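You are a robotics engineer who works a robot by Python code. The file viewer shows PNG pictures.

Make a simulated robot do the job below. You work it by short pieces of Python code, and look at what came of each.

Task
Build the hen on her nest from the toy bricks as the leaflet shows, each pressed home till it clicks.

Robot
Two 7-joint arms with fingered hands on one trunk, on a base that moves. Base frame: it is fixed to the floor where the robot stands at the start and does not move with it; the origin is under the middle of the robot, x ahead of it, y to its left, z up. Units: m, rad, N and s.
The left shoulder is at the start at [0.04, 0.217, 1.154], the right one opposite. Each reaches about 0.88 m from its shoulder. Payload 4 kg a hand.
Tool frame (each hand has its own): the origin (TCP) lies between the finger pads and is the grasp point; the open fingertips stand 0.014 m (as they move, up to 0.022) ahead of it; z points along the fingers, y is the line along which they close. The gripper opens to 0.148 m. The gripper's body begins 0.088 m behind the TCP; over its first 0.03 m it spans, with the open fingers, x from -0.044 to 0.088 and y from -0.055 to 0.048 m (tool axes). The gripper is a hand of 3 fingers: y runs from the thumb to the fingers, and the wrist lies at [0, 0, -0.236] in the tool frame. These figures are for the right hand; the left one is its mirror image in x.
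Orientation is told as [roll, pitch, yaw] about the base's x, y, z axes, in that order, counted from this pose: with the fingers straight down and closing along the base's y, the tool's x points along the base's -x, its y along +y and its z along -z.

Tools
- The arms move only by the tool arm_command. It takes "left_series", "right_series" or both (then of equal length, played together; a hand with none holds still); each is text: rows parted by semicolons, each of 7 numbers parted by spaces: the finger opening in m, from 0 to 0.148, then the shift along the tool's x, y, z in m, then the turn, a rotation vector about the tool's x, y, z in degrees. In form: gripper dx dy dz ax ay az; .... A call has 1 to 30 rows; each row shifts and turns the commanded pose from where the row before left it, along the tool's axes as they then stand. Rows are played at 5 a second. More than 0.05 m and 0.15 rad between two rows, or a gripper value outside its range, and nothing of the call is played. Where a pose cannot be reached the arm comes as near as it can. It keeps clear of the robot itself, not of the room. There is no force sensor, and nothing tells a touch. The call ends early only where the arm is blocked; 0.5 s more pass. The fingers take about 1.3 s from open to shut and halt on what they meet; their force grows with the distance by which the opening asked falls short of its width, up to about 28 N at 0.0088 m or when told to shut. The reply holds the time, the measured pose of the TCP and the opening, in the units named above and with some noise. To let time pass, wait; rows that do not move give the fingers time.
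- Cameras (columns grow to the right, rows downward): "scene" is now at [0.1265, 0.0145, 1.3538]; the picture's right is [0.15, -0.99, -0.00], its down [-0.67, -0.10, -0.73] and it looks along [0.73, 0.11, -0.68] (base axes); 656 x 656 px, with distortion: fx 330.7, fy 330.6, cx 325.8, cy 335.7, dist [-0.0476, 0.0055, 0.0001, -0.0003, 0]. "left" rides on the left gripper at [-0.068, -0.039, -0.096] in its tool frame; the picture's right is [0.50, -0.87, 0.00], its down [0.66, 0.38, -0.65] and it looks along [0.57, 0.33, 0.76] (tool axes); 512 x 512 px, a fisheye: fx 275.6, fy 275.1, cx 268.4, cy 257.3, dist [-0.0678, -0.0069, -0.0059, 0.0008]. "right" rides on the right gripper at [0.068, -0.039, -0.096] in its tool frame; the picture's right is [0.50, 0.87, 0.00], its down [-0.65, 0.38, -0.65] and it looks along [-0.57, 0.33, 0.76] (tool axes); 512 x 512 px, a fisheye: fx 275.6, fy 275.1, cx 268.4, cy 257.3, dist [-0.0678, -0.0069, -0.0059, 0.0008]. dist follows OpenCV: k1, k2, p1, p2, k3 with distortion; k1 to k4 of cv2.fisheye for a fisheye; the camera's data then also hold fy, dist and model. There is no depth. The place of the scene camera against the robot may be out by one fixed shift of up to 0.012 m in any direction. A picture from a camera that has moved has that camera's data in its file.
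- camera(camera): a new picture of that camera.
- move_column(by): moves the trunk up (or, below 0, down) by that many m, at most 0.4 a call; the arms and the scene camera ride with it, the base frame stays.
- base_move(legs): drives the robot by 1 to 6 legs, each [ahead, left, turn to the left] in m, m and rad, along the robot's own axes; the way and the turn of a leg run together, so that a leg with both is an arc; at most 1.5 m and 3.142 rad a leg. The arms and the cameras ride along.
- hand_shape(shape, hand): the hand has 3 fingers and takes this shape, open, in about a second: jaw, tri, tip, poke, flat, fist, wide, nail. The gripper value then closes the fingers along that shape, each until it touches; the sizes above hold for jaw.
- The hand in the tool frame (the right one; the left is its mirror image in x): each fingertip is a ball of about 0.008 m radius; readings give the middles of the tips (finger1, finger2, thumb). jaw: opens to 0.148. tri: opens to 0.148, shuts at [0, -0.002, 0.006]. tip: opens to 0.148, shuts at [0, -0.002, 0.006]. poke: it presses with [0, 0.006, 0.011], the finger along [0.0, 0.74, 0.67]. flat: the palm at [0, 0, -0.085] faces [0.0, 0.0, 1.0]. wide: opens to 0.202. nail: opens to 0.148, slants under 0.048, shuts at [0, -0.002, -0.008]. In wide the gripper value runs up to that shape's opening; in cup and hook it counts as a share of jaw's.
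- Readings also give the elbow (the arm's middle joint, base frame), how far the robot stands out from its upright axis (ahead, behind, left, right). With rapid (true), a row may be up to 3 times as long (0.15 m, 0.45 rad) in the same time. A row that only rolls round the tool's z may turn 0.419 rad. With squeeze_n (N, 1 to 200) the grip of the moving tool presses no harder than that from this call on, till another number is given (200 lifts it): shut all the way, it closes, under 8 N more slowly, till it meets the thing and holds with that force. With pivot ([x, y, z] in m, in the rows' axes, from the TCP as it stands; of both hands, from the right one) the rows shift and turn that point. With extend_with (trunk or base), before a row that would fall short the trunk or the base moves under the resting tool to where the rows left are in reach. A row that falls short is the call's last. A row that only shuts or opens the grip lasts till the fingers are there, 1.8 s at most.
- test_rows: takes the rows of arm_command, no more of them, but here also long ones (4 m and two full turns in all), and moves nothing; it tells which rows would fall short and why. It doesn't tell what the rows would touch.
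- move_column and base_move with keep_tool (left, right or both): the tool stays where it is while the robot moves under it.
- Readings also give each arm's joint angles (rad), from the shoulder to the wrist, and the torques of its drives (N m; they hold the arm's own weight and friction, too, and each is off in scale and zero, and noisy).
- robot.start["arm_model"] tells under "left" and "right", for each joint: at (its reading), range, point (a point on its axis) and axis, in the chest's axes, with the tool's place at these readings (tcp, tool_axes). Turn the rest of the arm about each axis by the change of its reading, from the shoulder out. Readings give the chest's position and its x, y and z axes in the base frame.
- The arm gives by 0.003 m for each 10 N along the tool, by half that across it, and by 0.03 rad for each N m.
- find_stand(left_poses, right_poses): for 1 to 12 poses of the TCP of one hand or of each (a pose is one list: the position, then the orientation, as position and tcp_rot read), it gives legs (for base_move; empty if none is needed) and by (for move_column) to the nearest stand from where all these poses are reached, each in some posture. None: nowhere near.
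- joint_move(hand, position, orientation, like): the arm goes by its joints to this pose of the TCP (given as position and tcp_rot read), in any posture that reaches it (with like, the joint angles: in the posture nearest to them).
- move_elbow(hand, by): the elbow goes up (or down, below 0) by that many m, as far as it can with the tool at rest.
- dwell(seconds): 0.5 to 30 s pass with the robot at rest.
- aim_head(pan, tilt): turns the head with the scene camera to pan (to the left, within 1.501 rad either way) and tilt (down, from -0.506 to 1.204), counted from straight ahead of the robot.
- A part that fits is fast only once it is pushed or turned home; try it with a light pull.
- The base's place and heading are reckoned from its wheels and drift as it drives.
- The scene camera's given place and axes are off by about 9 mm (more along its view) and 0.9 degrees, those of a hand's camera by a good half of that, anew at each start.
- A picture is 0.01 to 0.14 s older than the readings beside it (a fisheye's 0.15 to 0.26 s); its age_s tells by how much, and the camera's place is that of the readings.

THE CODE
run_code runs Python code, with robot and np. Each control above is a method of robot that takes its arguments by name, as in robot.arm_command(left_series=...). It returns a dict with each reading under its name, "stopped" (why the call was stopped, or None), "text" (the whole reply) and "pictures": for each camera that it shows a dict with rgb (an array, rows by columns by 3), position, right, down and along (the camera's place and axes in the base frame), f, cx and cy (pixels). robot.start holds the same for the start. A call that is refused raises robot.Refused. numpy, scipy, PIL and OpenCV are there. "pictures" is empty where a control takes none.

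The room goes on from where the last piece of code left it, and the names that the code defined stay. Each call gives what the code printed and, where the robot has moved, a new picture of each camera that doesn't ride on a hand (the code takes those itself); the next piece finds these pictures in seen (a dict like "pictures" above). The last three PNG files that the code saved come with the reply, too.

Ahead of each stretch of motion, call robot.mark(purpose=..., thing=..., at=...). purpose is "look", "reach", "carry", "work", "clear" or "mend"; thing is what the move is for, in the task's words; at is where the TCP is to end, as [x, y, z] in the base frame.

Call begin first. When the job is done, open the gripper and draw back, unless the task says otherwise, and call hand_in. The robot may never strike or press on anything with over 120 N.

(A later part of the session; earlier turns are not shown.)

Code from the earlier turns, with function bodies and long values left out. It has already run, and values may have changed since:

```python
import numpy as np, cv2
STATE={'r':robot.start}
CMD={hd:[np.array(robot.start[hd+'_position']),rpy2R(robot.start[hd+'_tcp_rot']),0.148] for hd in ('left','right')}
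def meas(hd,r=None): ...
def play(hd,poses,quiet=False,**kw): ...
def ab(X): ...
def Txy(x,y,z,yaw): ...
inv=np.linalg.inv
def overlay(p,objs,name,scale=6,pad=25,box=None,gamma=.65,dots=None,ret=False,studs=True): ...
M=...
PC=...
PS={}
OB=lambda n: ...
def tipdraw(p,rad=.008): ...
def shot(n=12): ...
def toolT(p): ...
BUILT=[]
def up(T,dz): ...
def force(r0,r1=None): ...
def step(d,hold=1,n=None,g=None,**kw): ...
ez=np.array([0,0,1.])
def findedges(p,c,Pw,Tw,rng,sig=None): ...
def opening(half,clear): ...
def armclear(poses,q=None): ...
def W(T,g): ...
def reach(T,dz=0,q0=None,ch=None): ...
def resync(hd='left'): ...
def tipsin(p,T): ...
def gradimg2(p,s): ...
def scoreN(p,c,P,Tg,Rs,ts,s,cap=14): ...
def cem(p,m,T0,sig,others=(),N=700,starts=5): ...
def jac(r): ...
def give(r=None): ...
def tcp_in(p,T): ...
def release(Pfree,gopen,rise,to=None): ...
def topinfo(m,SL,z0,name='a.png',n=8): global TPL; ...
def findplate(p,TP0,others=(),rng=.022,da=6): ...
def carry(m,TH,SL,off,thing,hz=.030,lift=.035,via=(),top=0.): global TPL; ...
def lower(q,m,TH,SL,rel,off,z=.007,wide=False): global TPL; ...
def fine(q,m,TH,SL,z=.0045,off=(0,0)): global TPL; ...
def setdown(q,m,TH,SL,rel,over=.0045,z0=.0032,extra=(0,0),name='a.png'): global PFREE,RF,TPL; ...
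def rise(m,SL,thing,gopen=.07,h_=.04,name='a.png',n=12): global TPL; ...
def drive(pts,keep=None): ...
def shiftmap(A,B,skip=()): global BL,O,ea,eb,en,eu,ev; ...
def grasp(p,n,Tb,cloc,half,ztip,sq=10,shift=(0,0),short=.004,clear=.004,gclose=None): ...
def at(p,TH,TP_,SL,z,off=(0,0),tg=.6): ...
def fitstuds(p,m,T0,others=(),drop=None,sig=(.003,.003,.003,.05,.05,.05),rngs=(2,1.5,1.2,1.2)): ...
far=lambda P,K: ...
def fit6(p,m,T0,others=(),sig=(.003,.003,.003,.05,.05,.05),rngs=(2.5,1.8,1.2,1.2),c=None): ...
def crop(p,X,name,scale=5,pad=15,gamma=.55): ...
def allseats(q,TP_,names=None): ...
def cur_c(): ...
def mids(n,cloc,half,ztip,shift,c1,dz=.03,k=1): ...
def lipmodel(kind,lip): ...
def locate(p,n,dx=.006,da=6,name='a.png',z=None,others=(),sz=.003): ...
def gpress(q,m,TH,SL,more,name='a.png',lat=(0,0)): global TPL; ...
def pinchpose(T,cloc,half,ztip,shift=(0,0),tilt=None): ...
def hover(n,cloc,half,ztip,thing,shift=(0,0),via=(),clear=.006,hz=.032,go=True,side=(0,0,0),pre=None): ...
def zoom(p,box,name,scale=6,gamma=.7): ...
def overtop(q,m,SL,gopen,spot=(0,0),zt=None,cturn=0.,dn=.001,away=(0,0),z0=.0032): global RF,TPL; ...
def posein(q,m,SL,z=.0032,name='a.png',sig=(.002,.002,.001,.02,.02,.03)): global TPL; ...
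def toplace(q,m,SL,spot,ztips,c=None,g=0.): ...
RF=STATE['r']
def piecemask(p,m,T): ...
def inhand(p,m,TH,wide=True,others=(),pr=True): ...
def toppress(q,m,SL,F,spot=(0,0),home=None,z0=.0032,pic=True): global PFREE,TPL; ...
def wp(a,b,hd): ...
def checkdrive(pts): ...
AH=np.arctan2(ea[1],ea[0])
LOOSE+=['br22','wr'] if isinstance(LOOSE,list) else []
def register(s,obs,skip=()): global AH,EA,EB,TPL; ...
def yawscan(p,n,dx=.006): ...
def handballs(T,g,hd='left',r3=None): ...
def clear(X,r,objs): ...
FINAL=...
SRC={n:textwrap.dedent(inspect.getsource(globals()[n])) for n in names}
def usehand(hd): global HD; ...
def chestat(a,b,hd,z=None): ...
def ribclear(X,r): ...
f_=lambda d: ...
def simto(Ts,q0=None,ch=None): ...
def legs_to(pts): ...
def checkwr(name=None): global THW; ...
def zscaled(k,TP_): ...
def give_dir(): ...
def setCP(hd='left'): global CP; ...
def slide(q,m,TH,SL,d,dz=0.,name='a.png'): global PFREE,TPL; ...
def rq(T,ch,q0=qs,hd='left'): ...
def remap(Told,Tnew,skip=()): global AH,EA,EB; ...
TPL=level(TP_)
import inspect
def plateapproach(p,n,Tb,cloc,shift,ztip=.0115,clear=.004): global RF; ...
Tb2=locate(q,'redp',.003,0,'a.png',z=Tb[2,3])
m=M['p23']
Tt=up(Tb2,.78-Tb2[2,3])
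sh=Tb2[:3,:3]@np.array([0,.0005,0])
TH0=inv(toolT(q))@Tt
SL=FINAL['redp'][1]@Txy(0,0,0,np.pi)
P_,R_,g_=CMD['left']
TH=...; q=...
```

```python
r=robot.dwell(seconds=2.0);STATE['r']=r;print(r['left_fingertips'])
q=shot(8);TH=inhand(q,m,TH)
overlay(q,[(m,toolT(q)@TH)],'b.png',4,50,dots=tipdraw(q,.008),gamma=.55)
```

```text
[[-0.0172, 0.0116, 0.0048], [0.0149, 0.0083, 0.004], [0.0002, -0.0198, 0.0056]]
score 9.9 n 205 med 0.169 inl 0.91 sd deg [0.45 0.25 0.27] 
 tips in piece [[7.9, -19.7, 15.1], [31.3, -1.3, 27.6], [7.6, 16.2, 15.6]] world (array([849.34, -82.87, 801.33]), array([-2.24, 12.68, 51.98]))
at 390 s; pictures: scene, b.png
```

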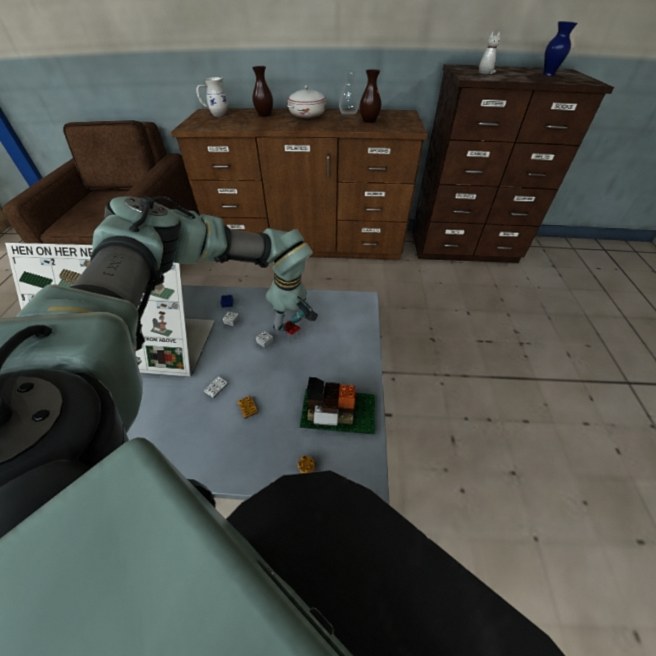

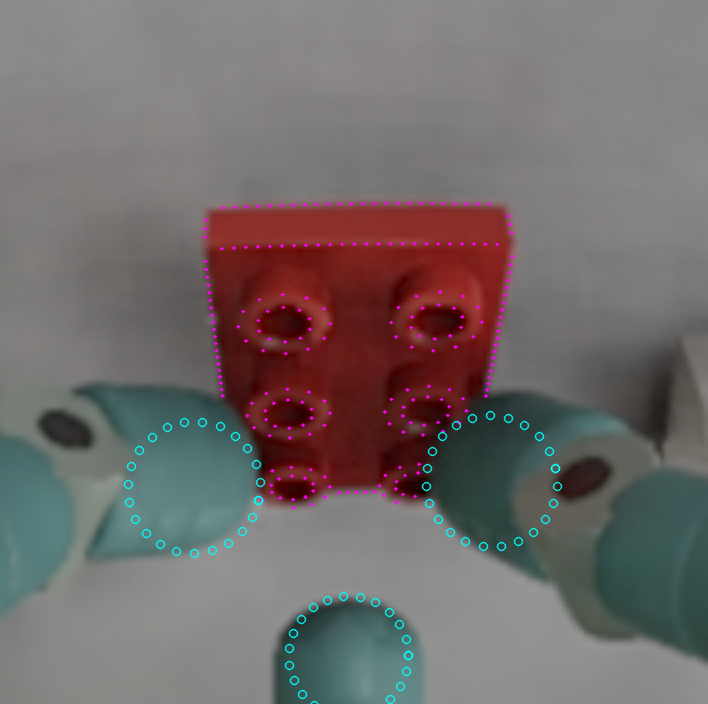

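```python
LOOSE.remove('redp')
q,TH,rel=carry(m,TH,SL,(0,0),'red plate',hz=.018,lift=.055,top=.003)
```

```text
14 every row is in reach leaflet 0.177 (np.float64(0.142), array([ 1.45,  0.67, -1.83,  1.82, -2.32,  2.08, -1.54]), np.float64(0.0002))
left t 393.2 p [ 0.643  -0.2516  0.9046] rpy [ 10.94  22.57 -54.6 ] err mm [-1.86 -1.98 -0.05] deg [ 0.05  0.01 -0.11] w 0.0291 stopped None
[1.464, 0.672, -1.843, 1.84, -2.309, 2.066, -1.518] [[-0.0184, 0.011, 0.0049], [0.0149, 0.0083, 0.004], [0.0002, -0.0198, 0.0056]]
score 9.5 n 222 med 0.164 inl 0.9 sd deg [0.48 0.28 0.3 ] 
 tips in piece [[6.8, -19.7, 14.3], [31.2, -1.2, 27.6], [7.6, 16.3, 15.5]] world (array([ 642.66, -265.77,  879.88]), array([-0.12,  0.33, 93.44]))
plate (array([ 642.22, -240.48,  785.12]), array([ -0.03,  -0.01, -86.42])) n 1201 med 0.122 inl 0.94
piece in its slot: mm, deg (array([-1.3 ,  1.19, 17.95]), array([-0.14,  0.31, -0.13]))
at 393 s; pictures: scene, a.png
```

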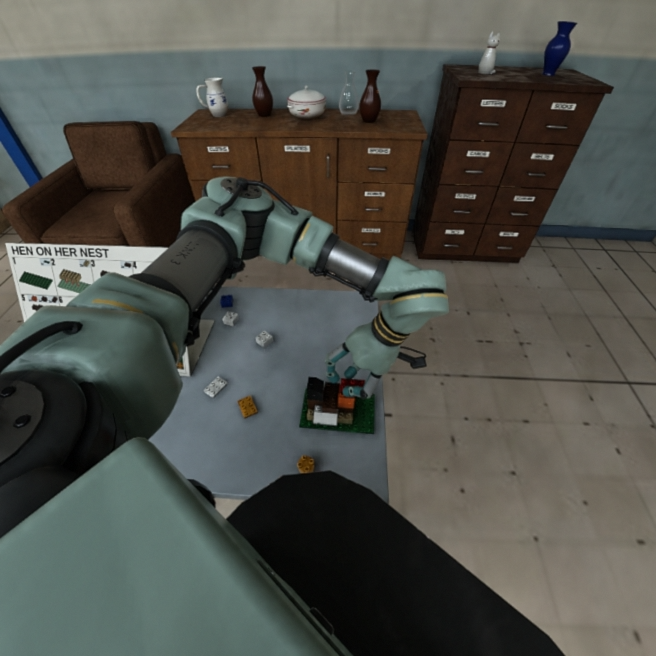

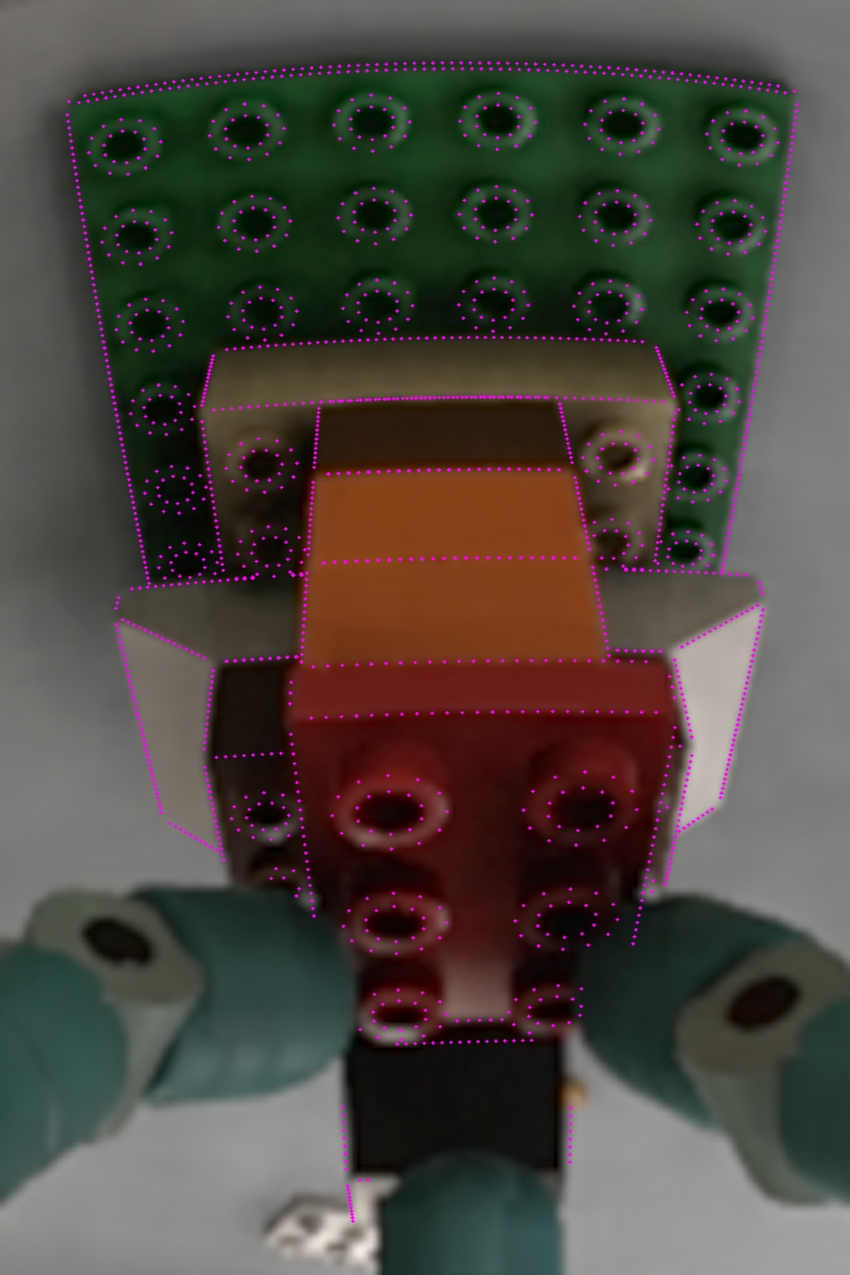

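```python
q,TH,rel=lower(q,m,TH,SL,rel,(0,0),z=.0058)
```

```text
left t 394.3 p [ 0.6463 -0.2493  0.8918] rpy [ 11.23  22.98 -54.49] err mm [ 0.38 -0.94 -0.74] deg [ 0.33 -0.05 -0.24] w 0.0291 stopped None
score 8.2 n 224 med 0.166 inl 0.89 sd deg [0.47 0.26 0.29] 
 tips in piece [[7.4, -19.7, 13.9], [31.7, -1.1, 27.3], [8.2, 16.2, 15.0]] world (array([ 646.04, -263.94,  868.24]), array([ 0.09,  0.12, 93.6 ]))
plate (array([ 642.45, -240.65,  785.59]), array([ -0.01,  -0.02, -86.32])) n 1173 med 0.142 inl 0.92
piece in its slot: mm, deg (array([ 0.5 , -2.08,  5.85]), array([ 0.08,  0.1 , -0.08]))
at 394 s; pictures: scene, a.png
```

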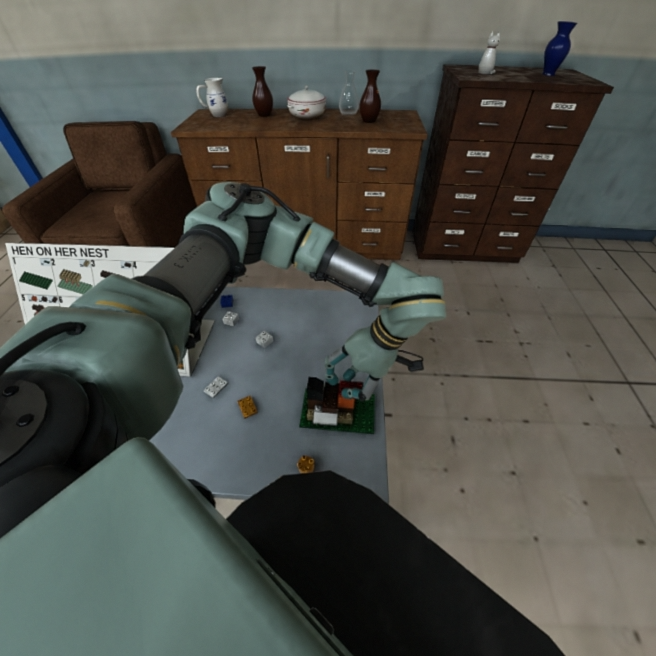

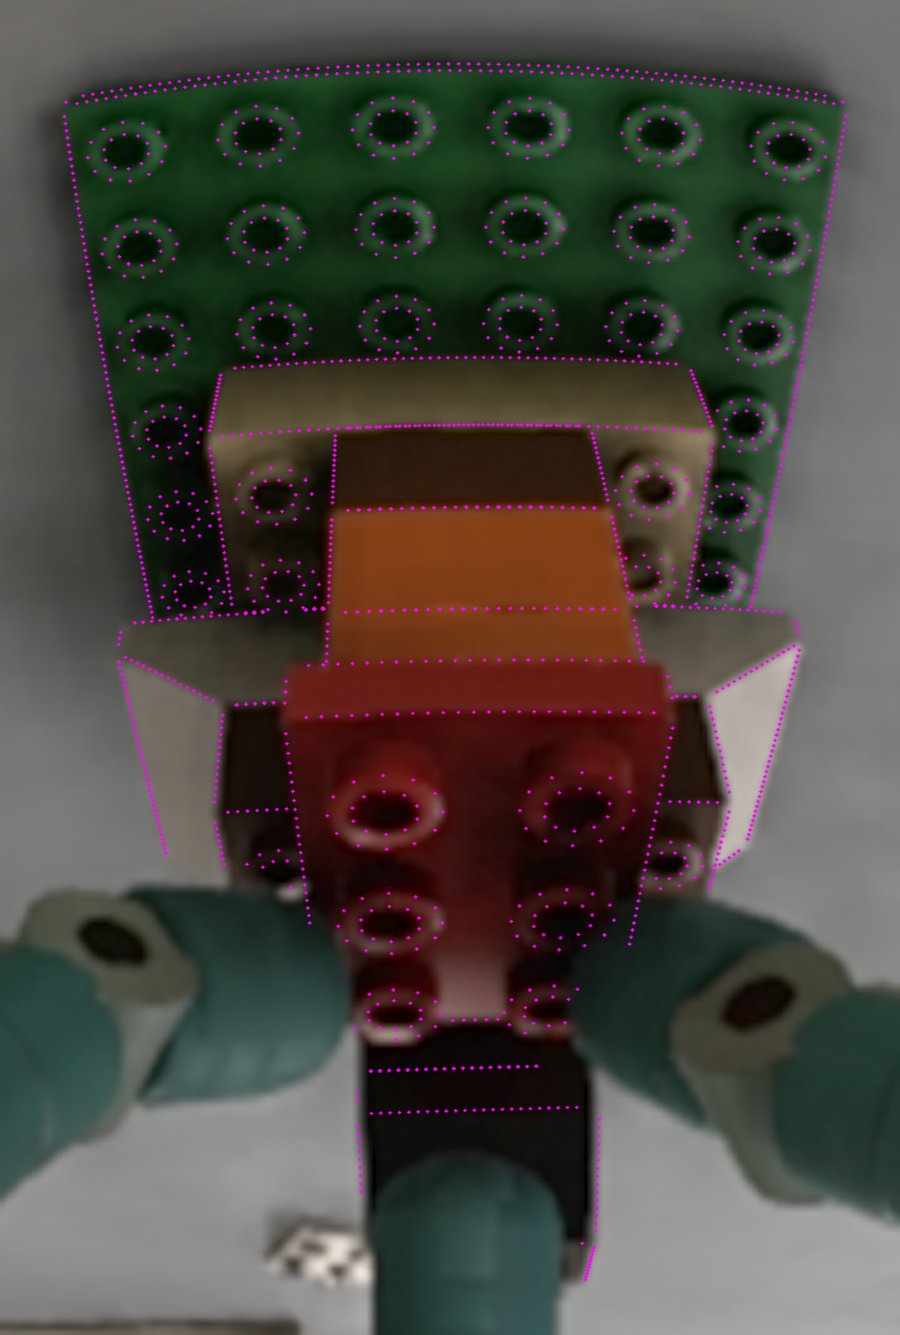

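```python
q,TH,rel=fine(q,m,TH,SL,z=.0055,off=(.0001,-.0006))
```

```text
left t 395.2 p [ 0.6431 -0.2501  0.8916] rpy [ 11.12  22.98 -54.49] err mm [-1.32 -1.2  -0.6 ] deg [ 0.2   0.08 -0.27] w 0.0291 stopped None
score 8.5 n 219 med 0.156 inl 0.92 sd deg [0.46 0.25 0.29] 
 tips in piece [[7.4, -19.7, 13.9], [31.7, -1.2, 27.3], [8.2, 16.2, 15.0]] world (array([ 643.23, -264.7 ,  867.51]), array([ 0.21,  0.2 , 93.55]))
plate (array([ 641.41, -240.97,  786.  ]), array([ -0.04,  -0.01, -86.4 ])) n 1158 med 0.13 inl 0.92
piece in its slot: mm, deg (array([ 0.19, -0.27,  4.7 ]), array([ 0.17,  0.19, -0.05]))
at 395 s; pictures: scene, a.png
```

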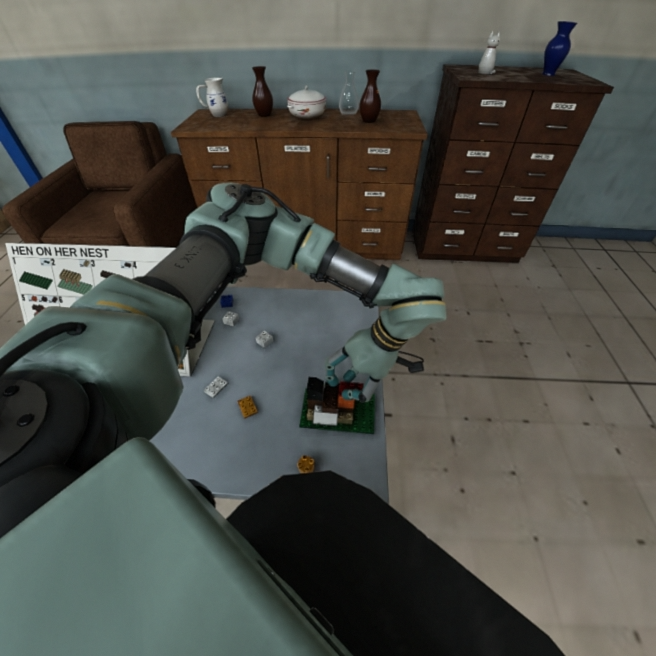

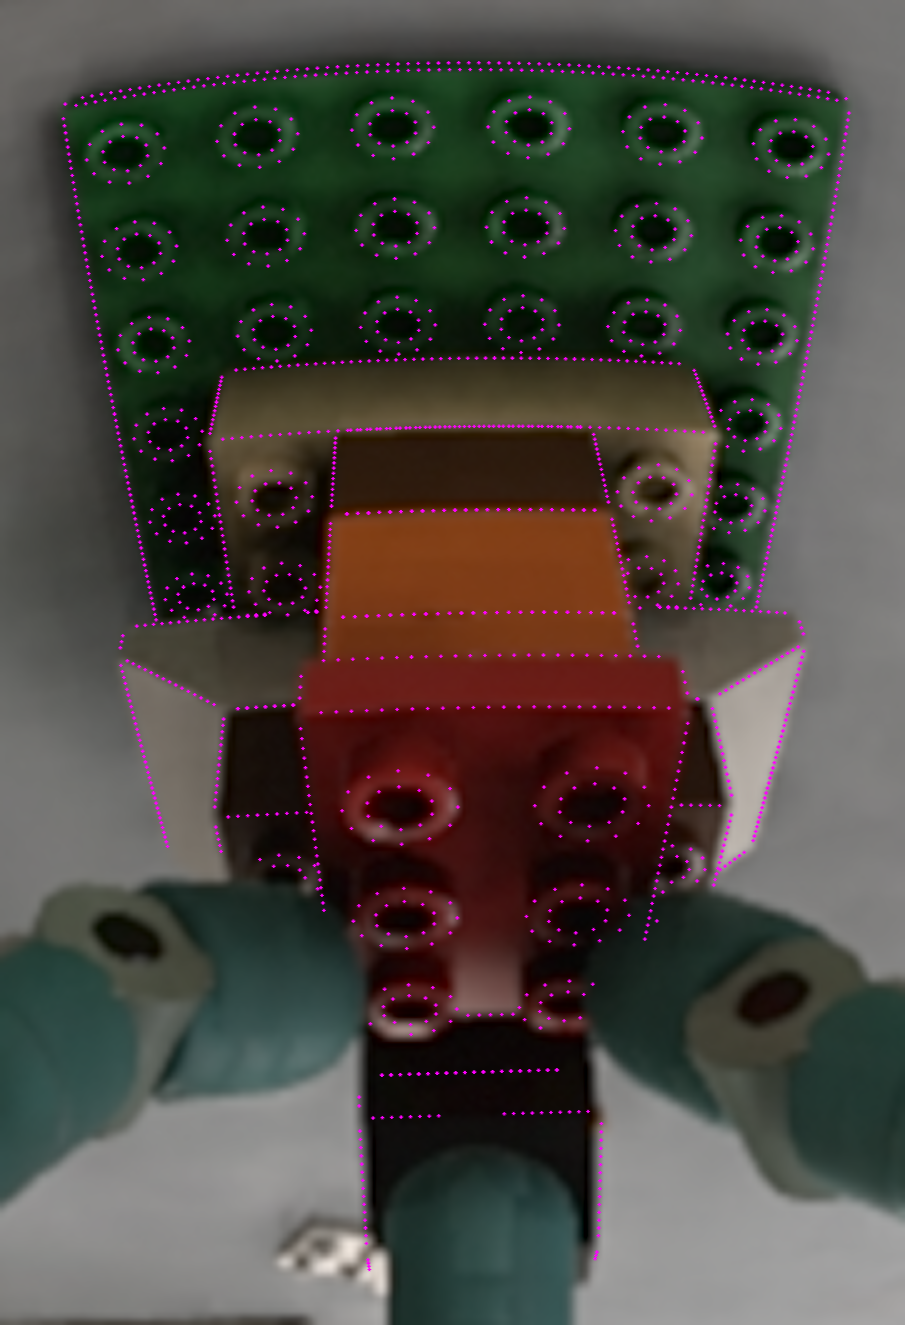

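```python
robot.mark(purpose='work',thing='red plate',at=list(map(float,(TPL@SL@inv(TH))[:3,3])))
setCP()
q,TH,rel=setdown(q,m,TH,SL,rel,over=.003,extra=(.0001,-.0001))
```

```text
CP [ 0.02  0.17 -1.  ]
left t 396.7 p [ 0.6443 -0.2486  0.8882] rpy [ 11.17  22.98 -54.55] err mm [-0.02 -0.1   0.5 ] deg [ 0.23  0.04 -0.35] w 0.0282 stopped None
F [-1.3 -1.1  4.3] [[-0.0181, 0.0125, 0.0048], [0.0093, 0.0069, 0.0017], [0.0002, -0.0198, 0.0056]]
score 8.0 n 218 med 0.187 inl 0.93 sd deg [0.47 0.25 0.29] 
 tips in piece [[7.2, -20.9, 13.1], [24.7, -3.1, 26.1], [7.4, 16.2, 14.5]] world (array([ 644.77, -264.05,  865.19]), array([-1.04,  0.62, 93.87]))
plate (array([ 643.15, -241.3 ,  785.71]), array([ -0.04,  -0.02, -86.42])) n 1159 med 0.137 inl 0.94
piece in its slot: mm, deg (array([ 1.16, -0.15,  2.67]), array([-1.08,  0.6 ,  0.29]))
at 397 s; pictures: scene, a.png
```

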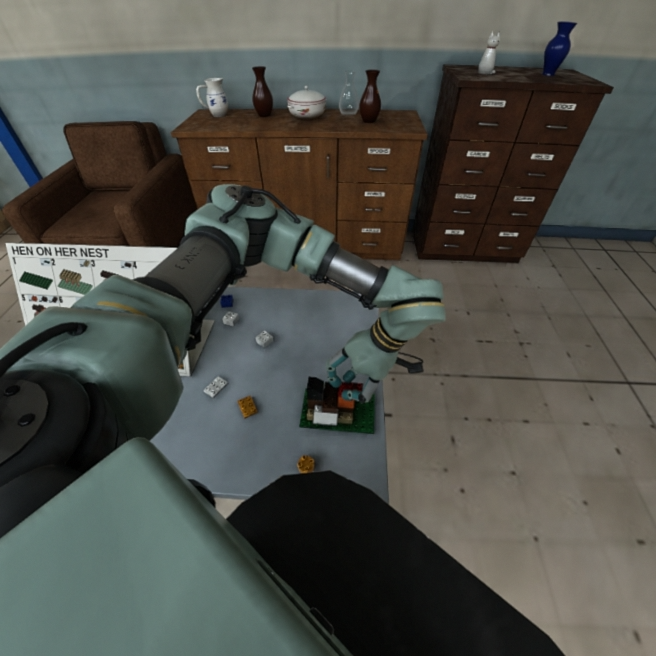

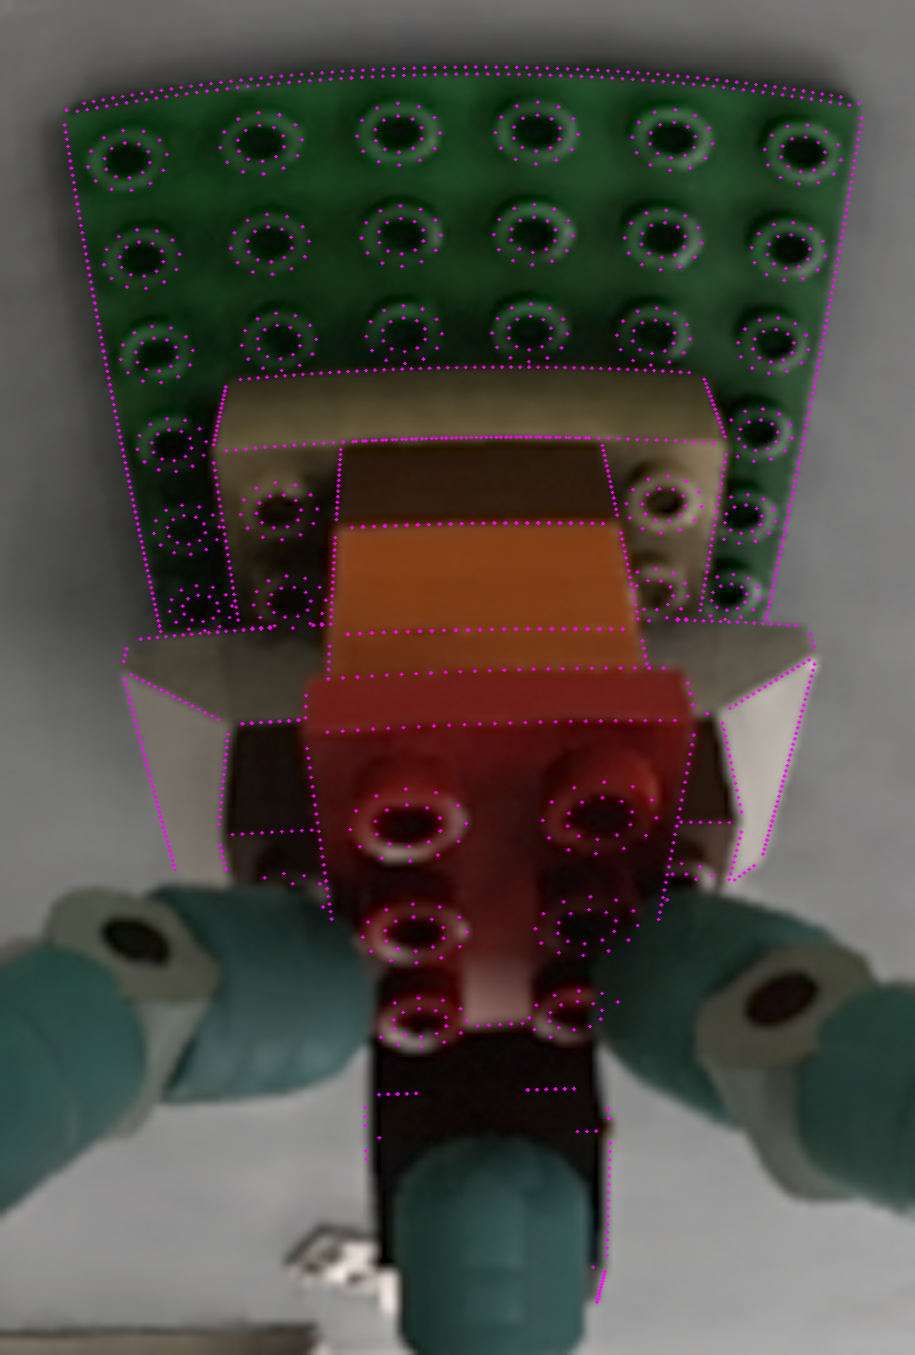

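```python
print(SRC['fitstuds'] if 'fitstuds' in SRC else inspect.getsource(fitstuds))
q=shot(16)
for z_ in (.003,.004):
    r_=posein(q,m,SL,z_,None,sig=(.002,.002,.0002,.02,.02,.03))
r_=posein(q,m,SL,.0035,None,sig=(.002,.002,.003,.02,.02,.03))
```

```text
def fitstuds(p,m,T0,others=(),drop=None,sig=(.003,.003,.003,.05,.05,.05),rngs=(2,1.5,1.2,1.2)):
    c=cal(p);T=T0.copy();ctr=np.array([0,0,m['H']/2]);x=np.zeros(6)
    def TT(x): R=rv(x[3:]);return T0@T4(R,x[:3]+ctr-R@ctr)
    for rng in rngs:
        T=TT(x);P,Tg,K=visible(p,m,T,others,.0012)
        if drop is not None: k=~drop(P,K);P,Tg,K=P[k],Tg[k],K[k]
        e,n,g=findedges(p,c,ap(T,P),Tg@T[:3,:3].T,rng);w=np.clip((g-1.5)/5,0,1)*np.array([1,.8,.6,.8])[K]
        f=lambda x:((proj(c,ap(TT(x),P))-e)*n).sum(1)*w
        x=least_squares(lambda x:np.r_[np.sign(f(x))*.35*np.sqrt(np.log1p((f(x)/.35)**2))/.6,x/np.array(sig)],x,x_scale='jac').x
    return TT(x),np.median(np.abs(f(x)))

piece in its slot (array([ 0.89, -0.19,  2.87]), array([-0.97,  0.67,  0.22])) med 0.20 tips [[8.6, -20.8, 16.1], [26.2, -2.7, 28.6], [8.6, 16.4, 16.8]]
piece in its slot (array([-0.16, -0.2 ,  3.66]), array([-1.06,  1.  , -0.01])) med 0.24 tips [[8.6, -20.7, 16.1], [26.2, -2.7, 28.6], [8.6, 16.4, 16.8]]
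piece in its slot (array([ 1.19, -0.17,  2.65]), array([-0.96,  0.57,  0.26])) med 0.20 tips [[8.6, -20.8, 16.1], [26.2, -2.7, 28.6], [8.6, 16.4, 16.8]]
at 397 s; pictures: none, as the robot has not moved
```

```python
q,TH,rel=gpress(q,m,TH,SL,.005,lat=(-.0003,0))
```

```text
left t 397.7 p [ 0.6442 -0.2507  0.8847] rpy [ 11.06  23.09 -54.14] err mm [-0.24 -2.74  2.  ] deg [0.26 0.19 0.09] w 0.0298 stopped None
F [-1.7  0.5  9.9] [[-0.0167, 0.013, 0.0039], [0.0099, 0.0058, 0.0014], [0.0002, -0.0202, 0.0044]]
score 7.7 n 222 med 0.172 inl 0.89 sd deg [0.44 0.24 0.29] 
 tips in piece [[8.2, -21.0, 11.5], [24.5, -3.0, 24.7], [6.7, 16.1, 14.9]] world (array([ 645.67, -262.79,  864.25]), array([-4.79,  0.99, 94.22]))
plate (array([ 643.89, -239.89,  785.54]), array([ -0.  ,  -0.02, -86.23])) n 1145 med 0.131 inl 0.93
piece in its slot: mm, deg (array([ 1.01, -0.26,  1.91]), array([-4.79,  0.97,  0.45]))
at 398 s; pictures: scene, a.png
```

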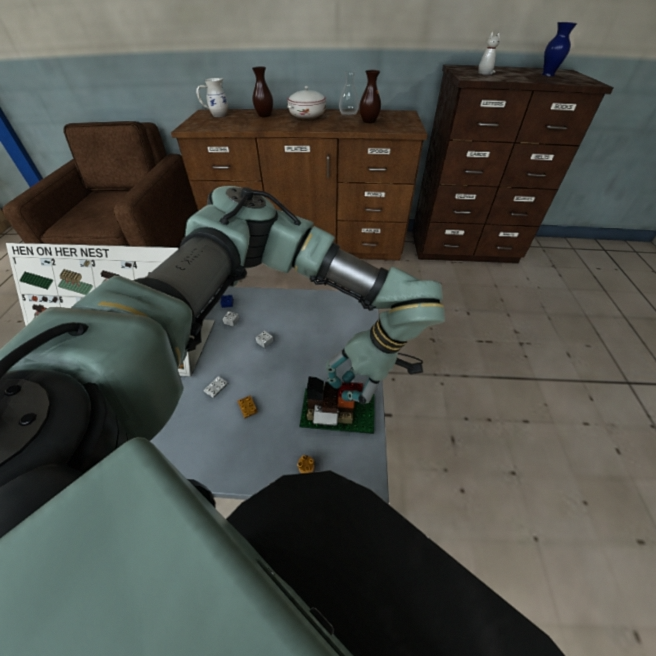

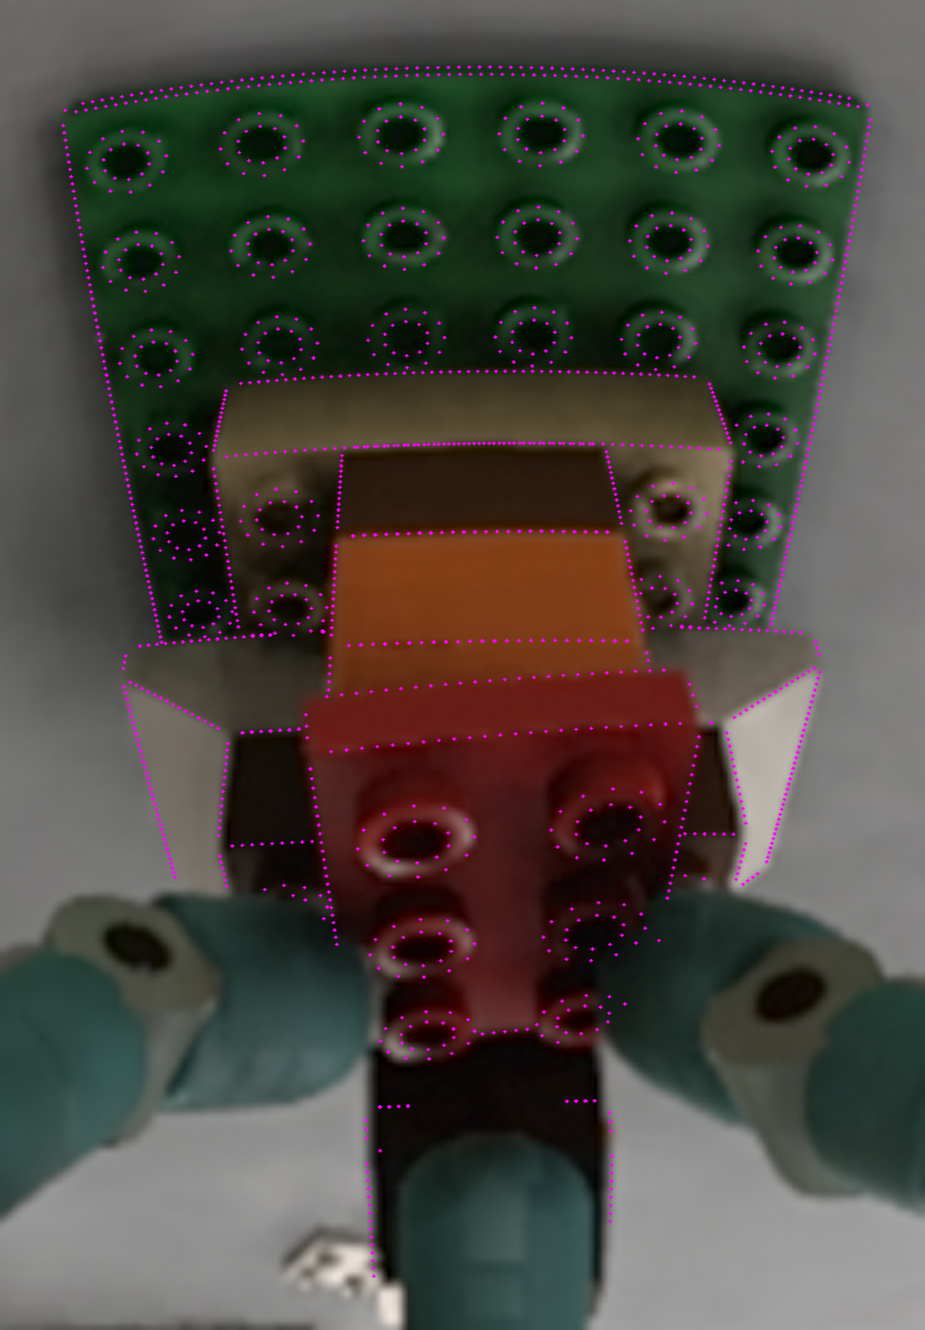

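```python
q=overtop(q,m,SL,opening(.016,.001),(.008,-.001),dn=.004,z0=.002,zt=m['H']+.0025+.0041+.0093+.006+.003)
rel=posein(q,m,SL,.002,'a.png',sig=(.002,.002,.002,.08,.05,.03))
```

```text
left t 402.2 p [ 0.6431 -0.2563  0.8962] rpy [ -0.     0.17 -56.49] err mm [-1.81 -0.28 -1.88] deg [ 0.14  0.1  -0.27] w 0.0001 stopped None
plate (array([ 642.71, -240.15,  786.67]), array([ -0.02,  -0.02, -86.07])) n 902 med 0.111 inl 0.95
tips in slot [[5.6, -6.1, 29.1], [14.6, -0.2, 27.9], [5.5, 5.2, 28.5]]
piece in its slot (array([ 0.71, -0.41,  1.47]), array([-5.97,  0.17,  0.35])) med 0.18 tips [[5.6, -6.1, 29.1], [14.6, -0.2, 27.8], [5.5, 5.2, 28.4]]
at 402 s; pictures: scene, a.png
```

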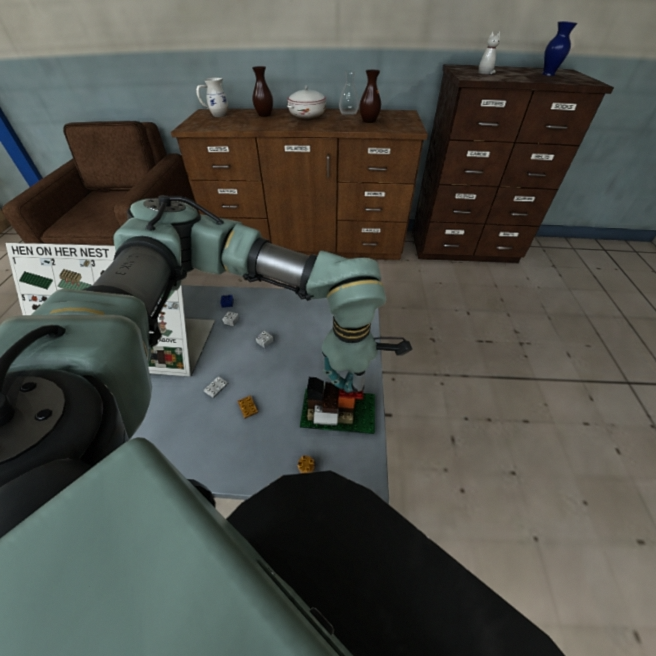

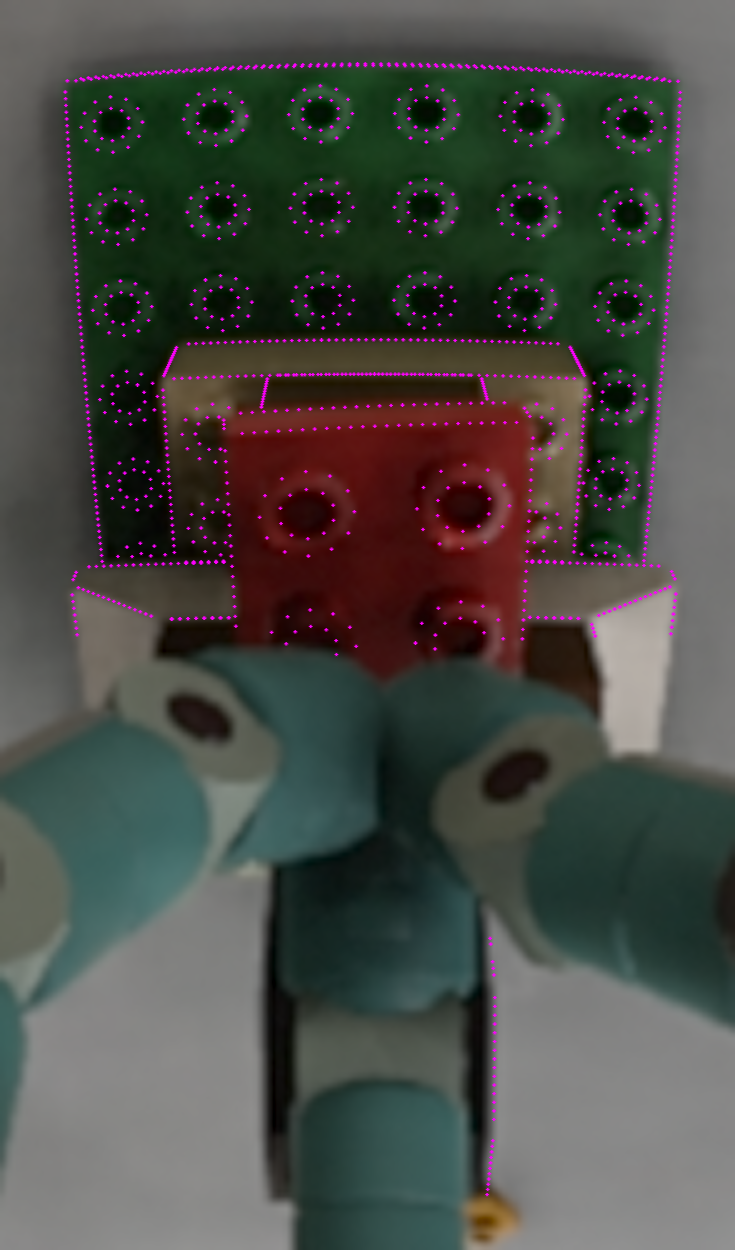

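```python
setCP()
q=toppress(q,m,SL,18,(.008,-.002),z0=.0025)
rel=posein(q,m,SL,.0005,'a.png',sig=(.002,.002,.002,.08,.05,.03))
```

```text
CP [ 0.02  0.17 -1.  ]
left t 403.7 p [ 0.6474 -0.2575  0.8887] rpy [ -0.06  -0.11 -56.32] err mm [ 0.59 -2.59  6.08] deg [-0.13 -0.02 -0.09] w 0.0001 stopped None
plate (array([ 643.44, -240.86,  785.08]), array([ -0.03,  -0.01, -86.1 ])) n 897 med 0.128 inl 0.94
F [ 1.2  0.3 18.1] tips in slot [[4.4, -8.0, 20.6], [14.3, -3.5, 19.9], [4.6, 2.0, 20.1]]
piece in its slot (array([ 0.78, -0.51, -0.8 ]), array([-1.7 , -1.4 , -0.96])) med 0.17 tips [[4.3, -8.0, 20.7], [14.2, -3.5, 20.0], [4.6, 2.1, 20.2]]
at 404 s; pictures: scene, a.png
```

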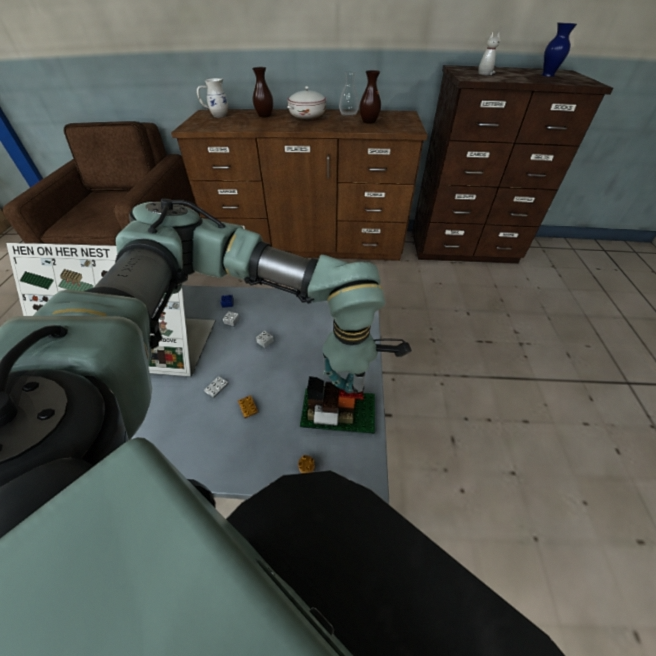

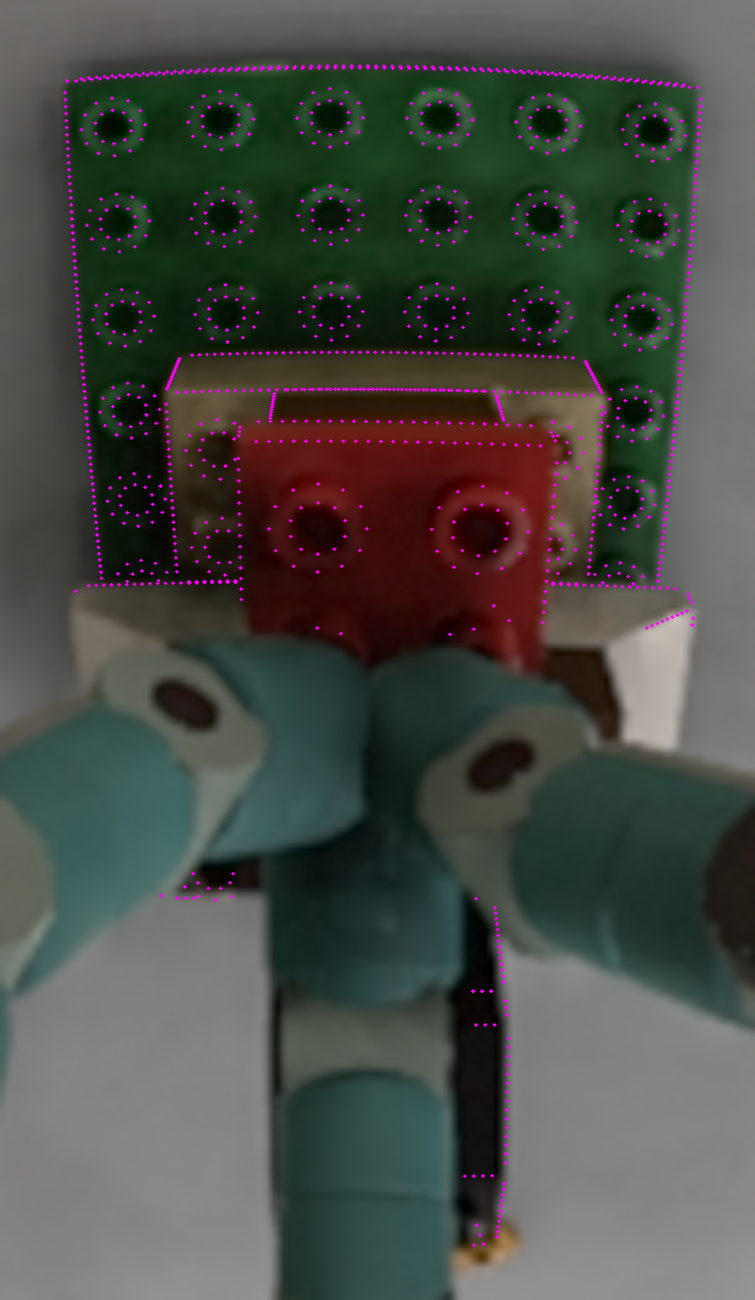

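```python
q,rel=rise(m,SL,'red plate',opening(.016,.006))
```

```text
left t 405.6 p [ 0.6451 -0.2606  0.933 ] rpy [ -0.06   0.17 -56.49] err mm [-1.48 -4.09  0.86] deg [ 0.11  0.14 -0.27] w 0.053 stopped None
plate (array([ 643.94, -242.36,  785.81]), array([ -0.01,  -0.04, -86.15])) n 1306 med 0.127 inl 0.93
score 10.1 n 275 inl 0.88 in slot: mm, deg (array([-0.06, -0.02, -0.04]), array([-0.72,  0.71,  0.22])) bottom z -0.5..0.5
at 406 s; pictures: scene, a.png
```

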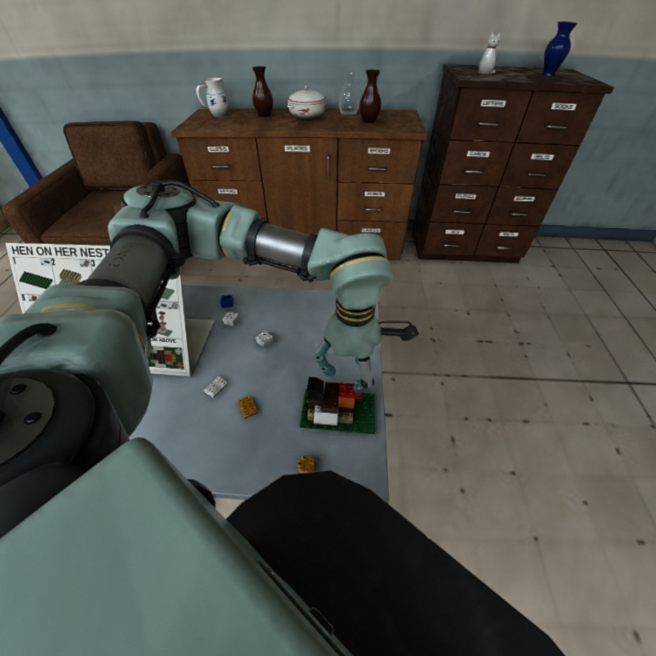

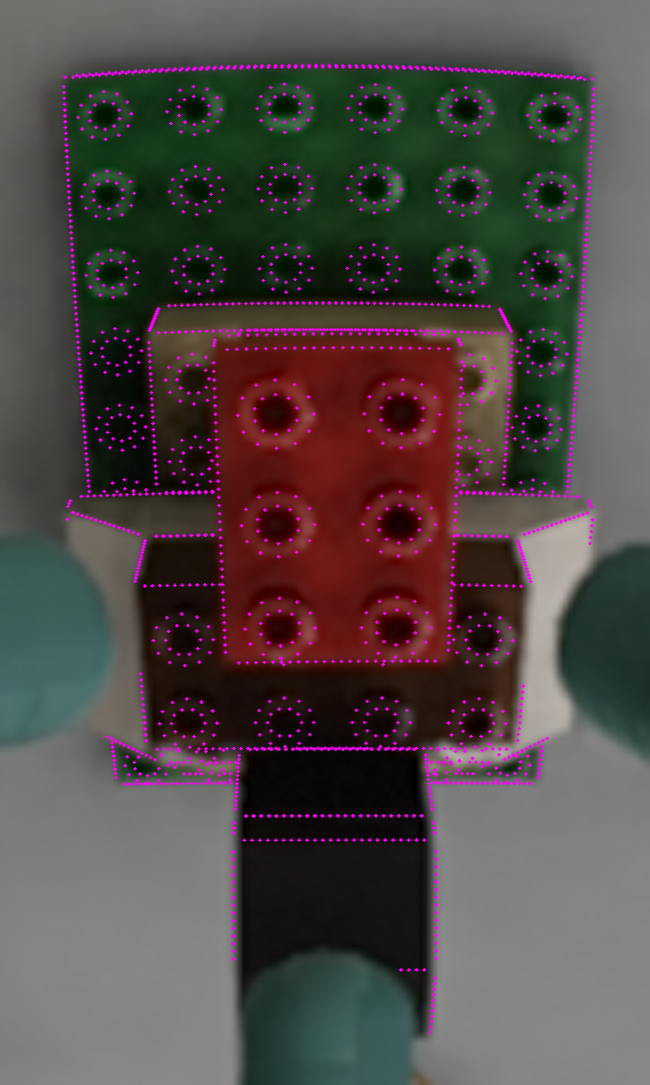

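```python
BUILT.append(('redp',m,SL));TILT=0
print(ab(PS['w22a'][:2]),np.degrees(PS['w22a'][2]-AH))
for cl in (0,90,180,270):
    print(cl,round((np.degrees(PS['w22a'][2]-AH)+cl)%360),end=' ');p=hover('w22a',cl,.016,.0165,'white brick',go=False)
    T=pinchpose(OB('w22a')[1],cl,.016,.0165);X,r=handballs(T,opening(.016,.006));print('   ',clear(X,r,[(n,)+OB(n) for n in LOOSE if n!='w22a']))
```

```text
[[0.3815 0.3054]] -36.56014274844976
0 323 21 left hand would fall short: row 11, 12, 13, 14, 15, 16, 17 (row 11: joint 3, 7 at its end (1 is at the shoulder); short by 0.006 m and 0.035 rad; another posture of the arm reaches the last pose; with extend_with the robot looks for a place from which the rows are in reach) leaflet 0.08 (np.float64(0.092), array([ 1.67,  1.12, -2.4 ,  1.32, -1.57,  1.01, -2.98]), np.float64(0.4119))
    (np.float64(0.0485), 'w22b', 45)
90 53 12 every row is in reach leaflet 0.075 (np.float64(0.07), array([ 1.25,  1.24, -1.74,  1.32, -1.91,  1.28, -2.88]), np.float64(0.0))
    (np.float64(0.0314), 'w22b', 28)
180 143 13 every row is in reach leaflet 0.08 (np.float64(0.076), array([ 1.09,  1.28, -1.52,  1.42, -2.03,  1.35, -1.25]), np.float64(0.0))
    (np.float64(0.0536), 'w22b', 10)
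270 233 24 every row is in reach leaflet 0.084 (np.float64(0.088), array([ 0.91,  1.23, -1.26,  1.41, -2.15,  1.47,  0.29]), np.float64(0.0))
    (np.float64(0.0849), 'w22b', 10)
at 406 s; pictures: scene
```

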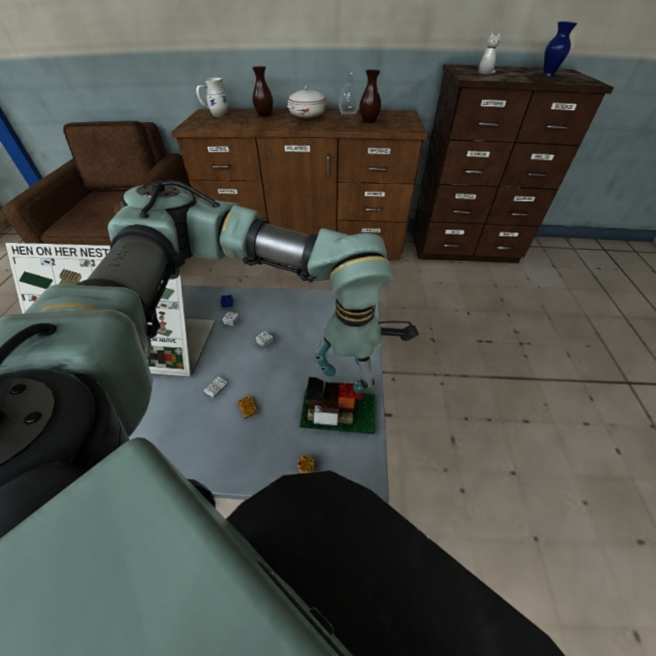

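```python
p=hover('w22a',180,.016,.0165,'white brick')
Tb=locate(p,'w22a',.008,8)
```

```text
13 every row is in reach leaflet 0.08 (np.float64(0.076), array([ 1.09,  1.28, -1.52,  1.42, -2.03,  1.35, -1.25]), np.float64(0.0))
left t 409.0 p [ 0.7984 -0.0091  0.8333] rpy [0.11 0.23 0.06] err mm [-2.06 -0.93 -1.2 ] deg [0.11 0.23 0.18] w 0.0531 stopped None
[1.065, 1.295, -1.499, 1.447, -2.042, 1.349, -1.237]
w22a score 9.8 moved [-3.  -8.5] (array([809.4 , -23.67, 778.88]), array([  0.  ,   0.  , -30.69])) 224 0.96
at 409 s; pictures: scene, a.png
```

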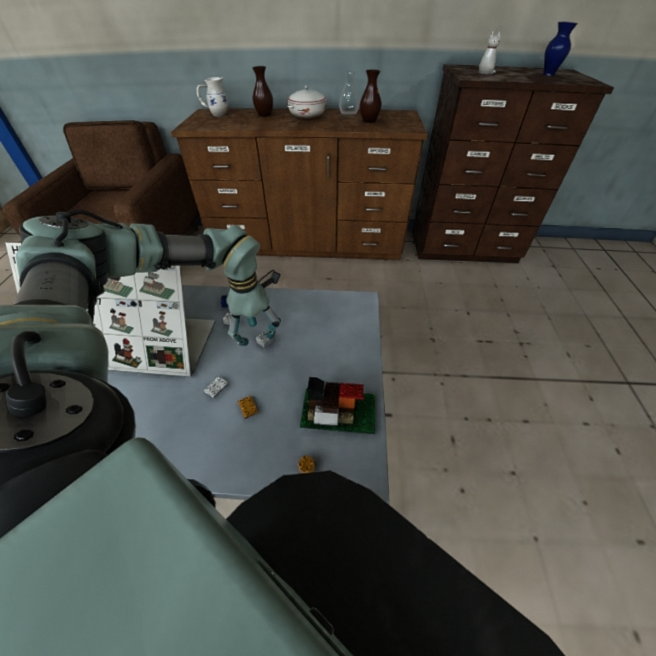

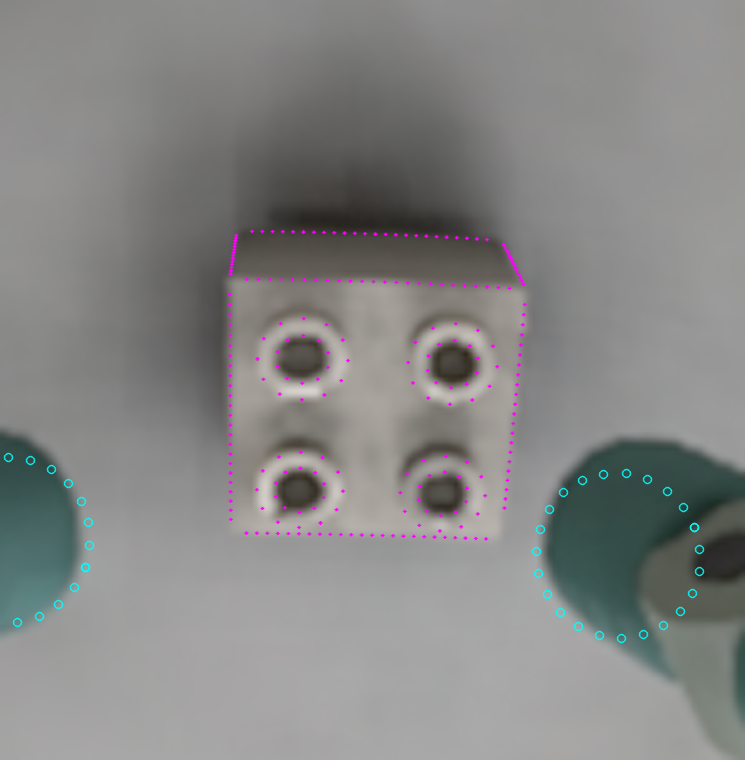

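```python
m=M[PC['w22a'][0]]
TH=grasp(p,'w22a',up(Tb,.0005),180,.016,.0165,9,gclose=.025)
```

```text
w22a score 10.0 moved [0.7 2.9] (array([810.07, -20.79, 776.67]), array([  0.  ,   0.  , -30.76])) 206 0.92
 tips before closing [[4.1, 27.0, 19.8], [-43.7, -1.6, 20.6], [4.3, -29.5, 20.4]]
 rest mm [-1.4  1.9 -4.1]
left t 412.5 p [ 0.798  -0.0144  0.7981] rpy [ 0.17 -0.11 -0.69] err mm [-0.99 -0.27 -1.31] deg [0.29 0.07 0.17] w 0.0311 stopped None
[[-0.0191, 0.0151, 0.0051], [0.0092, 0.0056, 0.0005], [-0.0005, -0.0233, 0.0043]]
score 12.3 n 181 med 0.195 inl 0.9 sd deg [0.45 0.3  0.3 ] 
 tips in piece [[0.2, 21.6, 13.7], [-21.5, 1.0, 18.2], [-0.4, -21.1, 14.7]] world (array([808.93, -19.27, 779.34]), array([  0.41,   0.77, -25.81]))
at 413 s; pictures: scene, b.png
```

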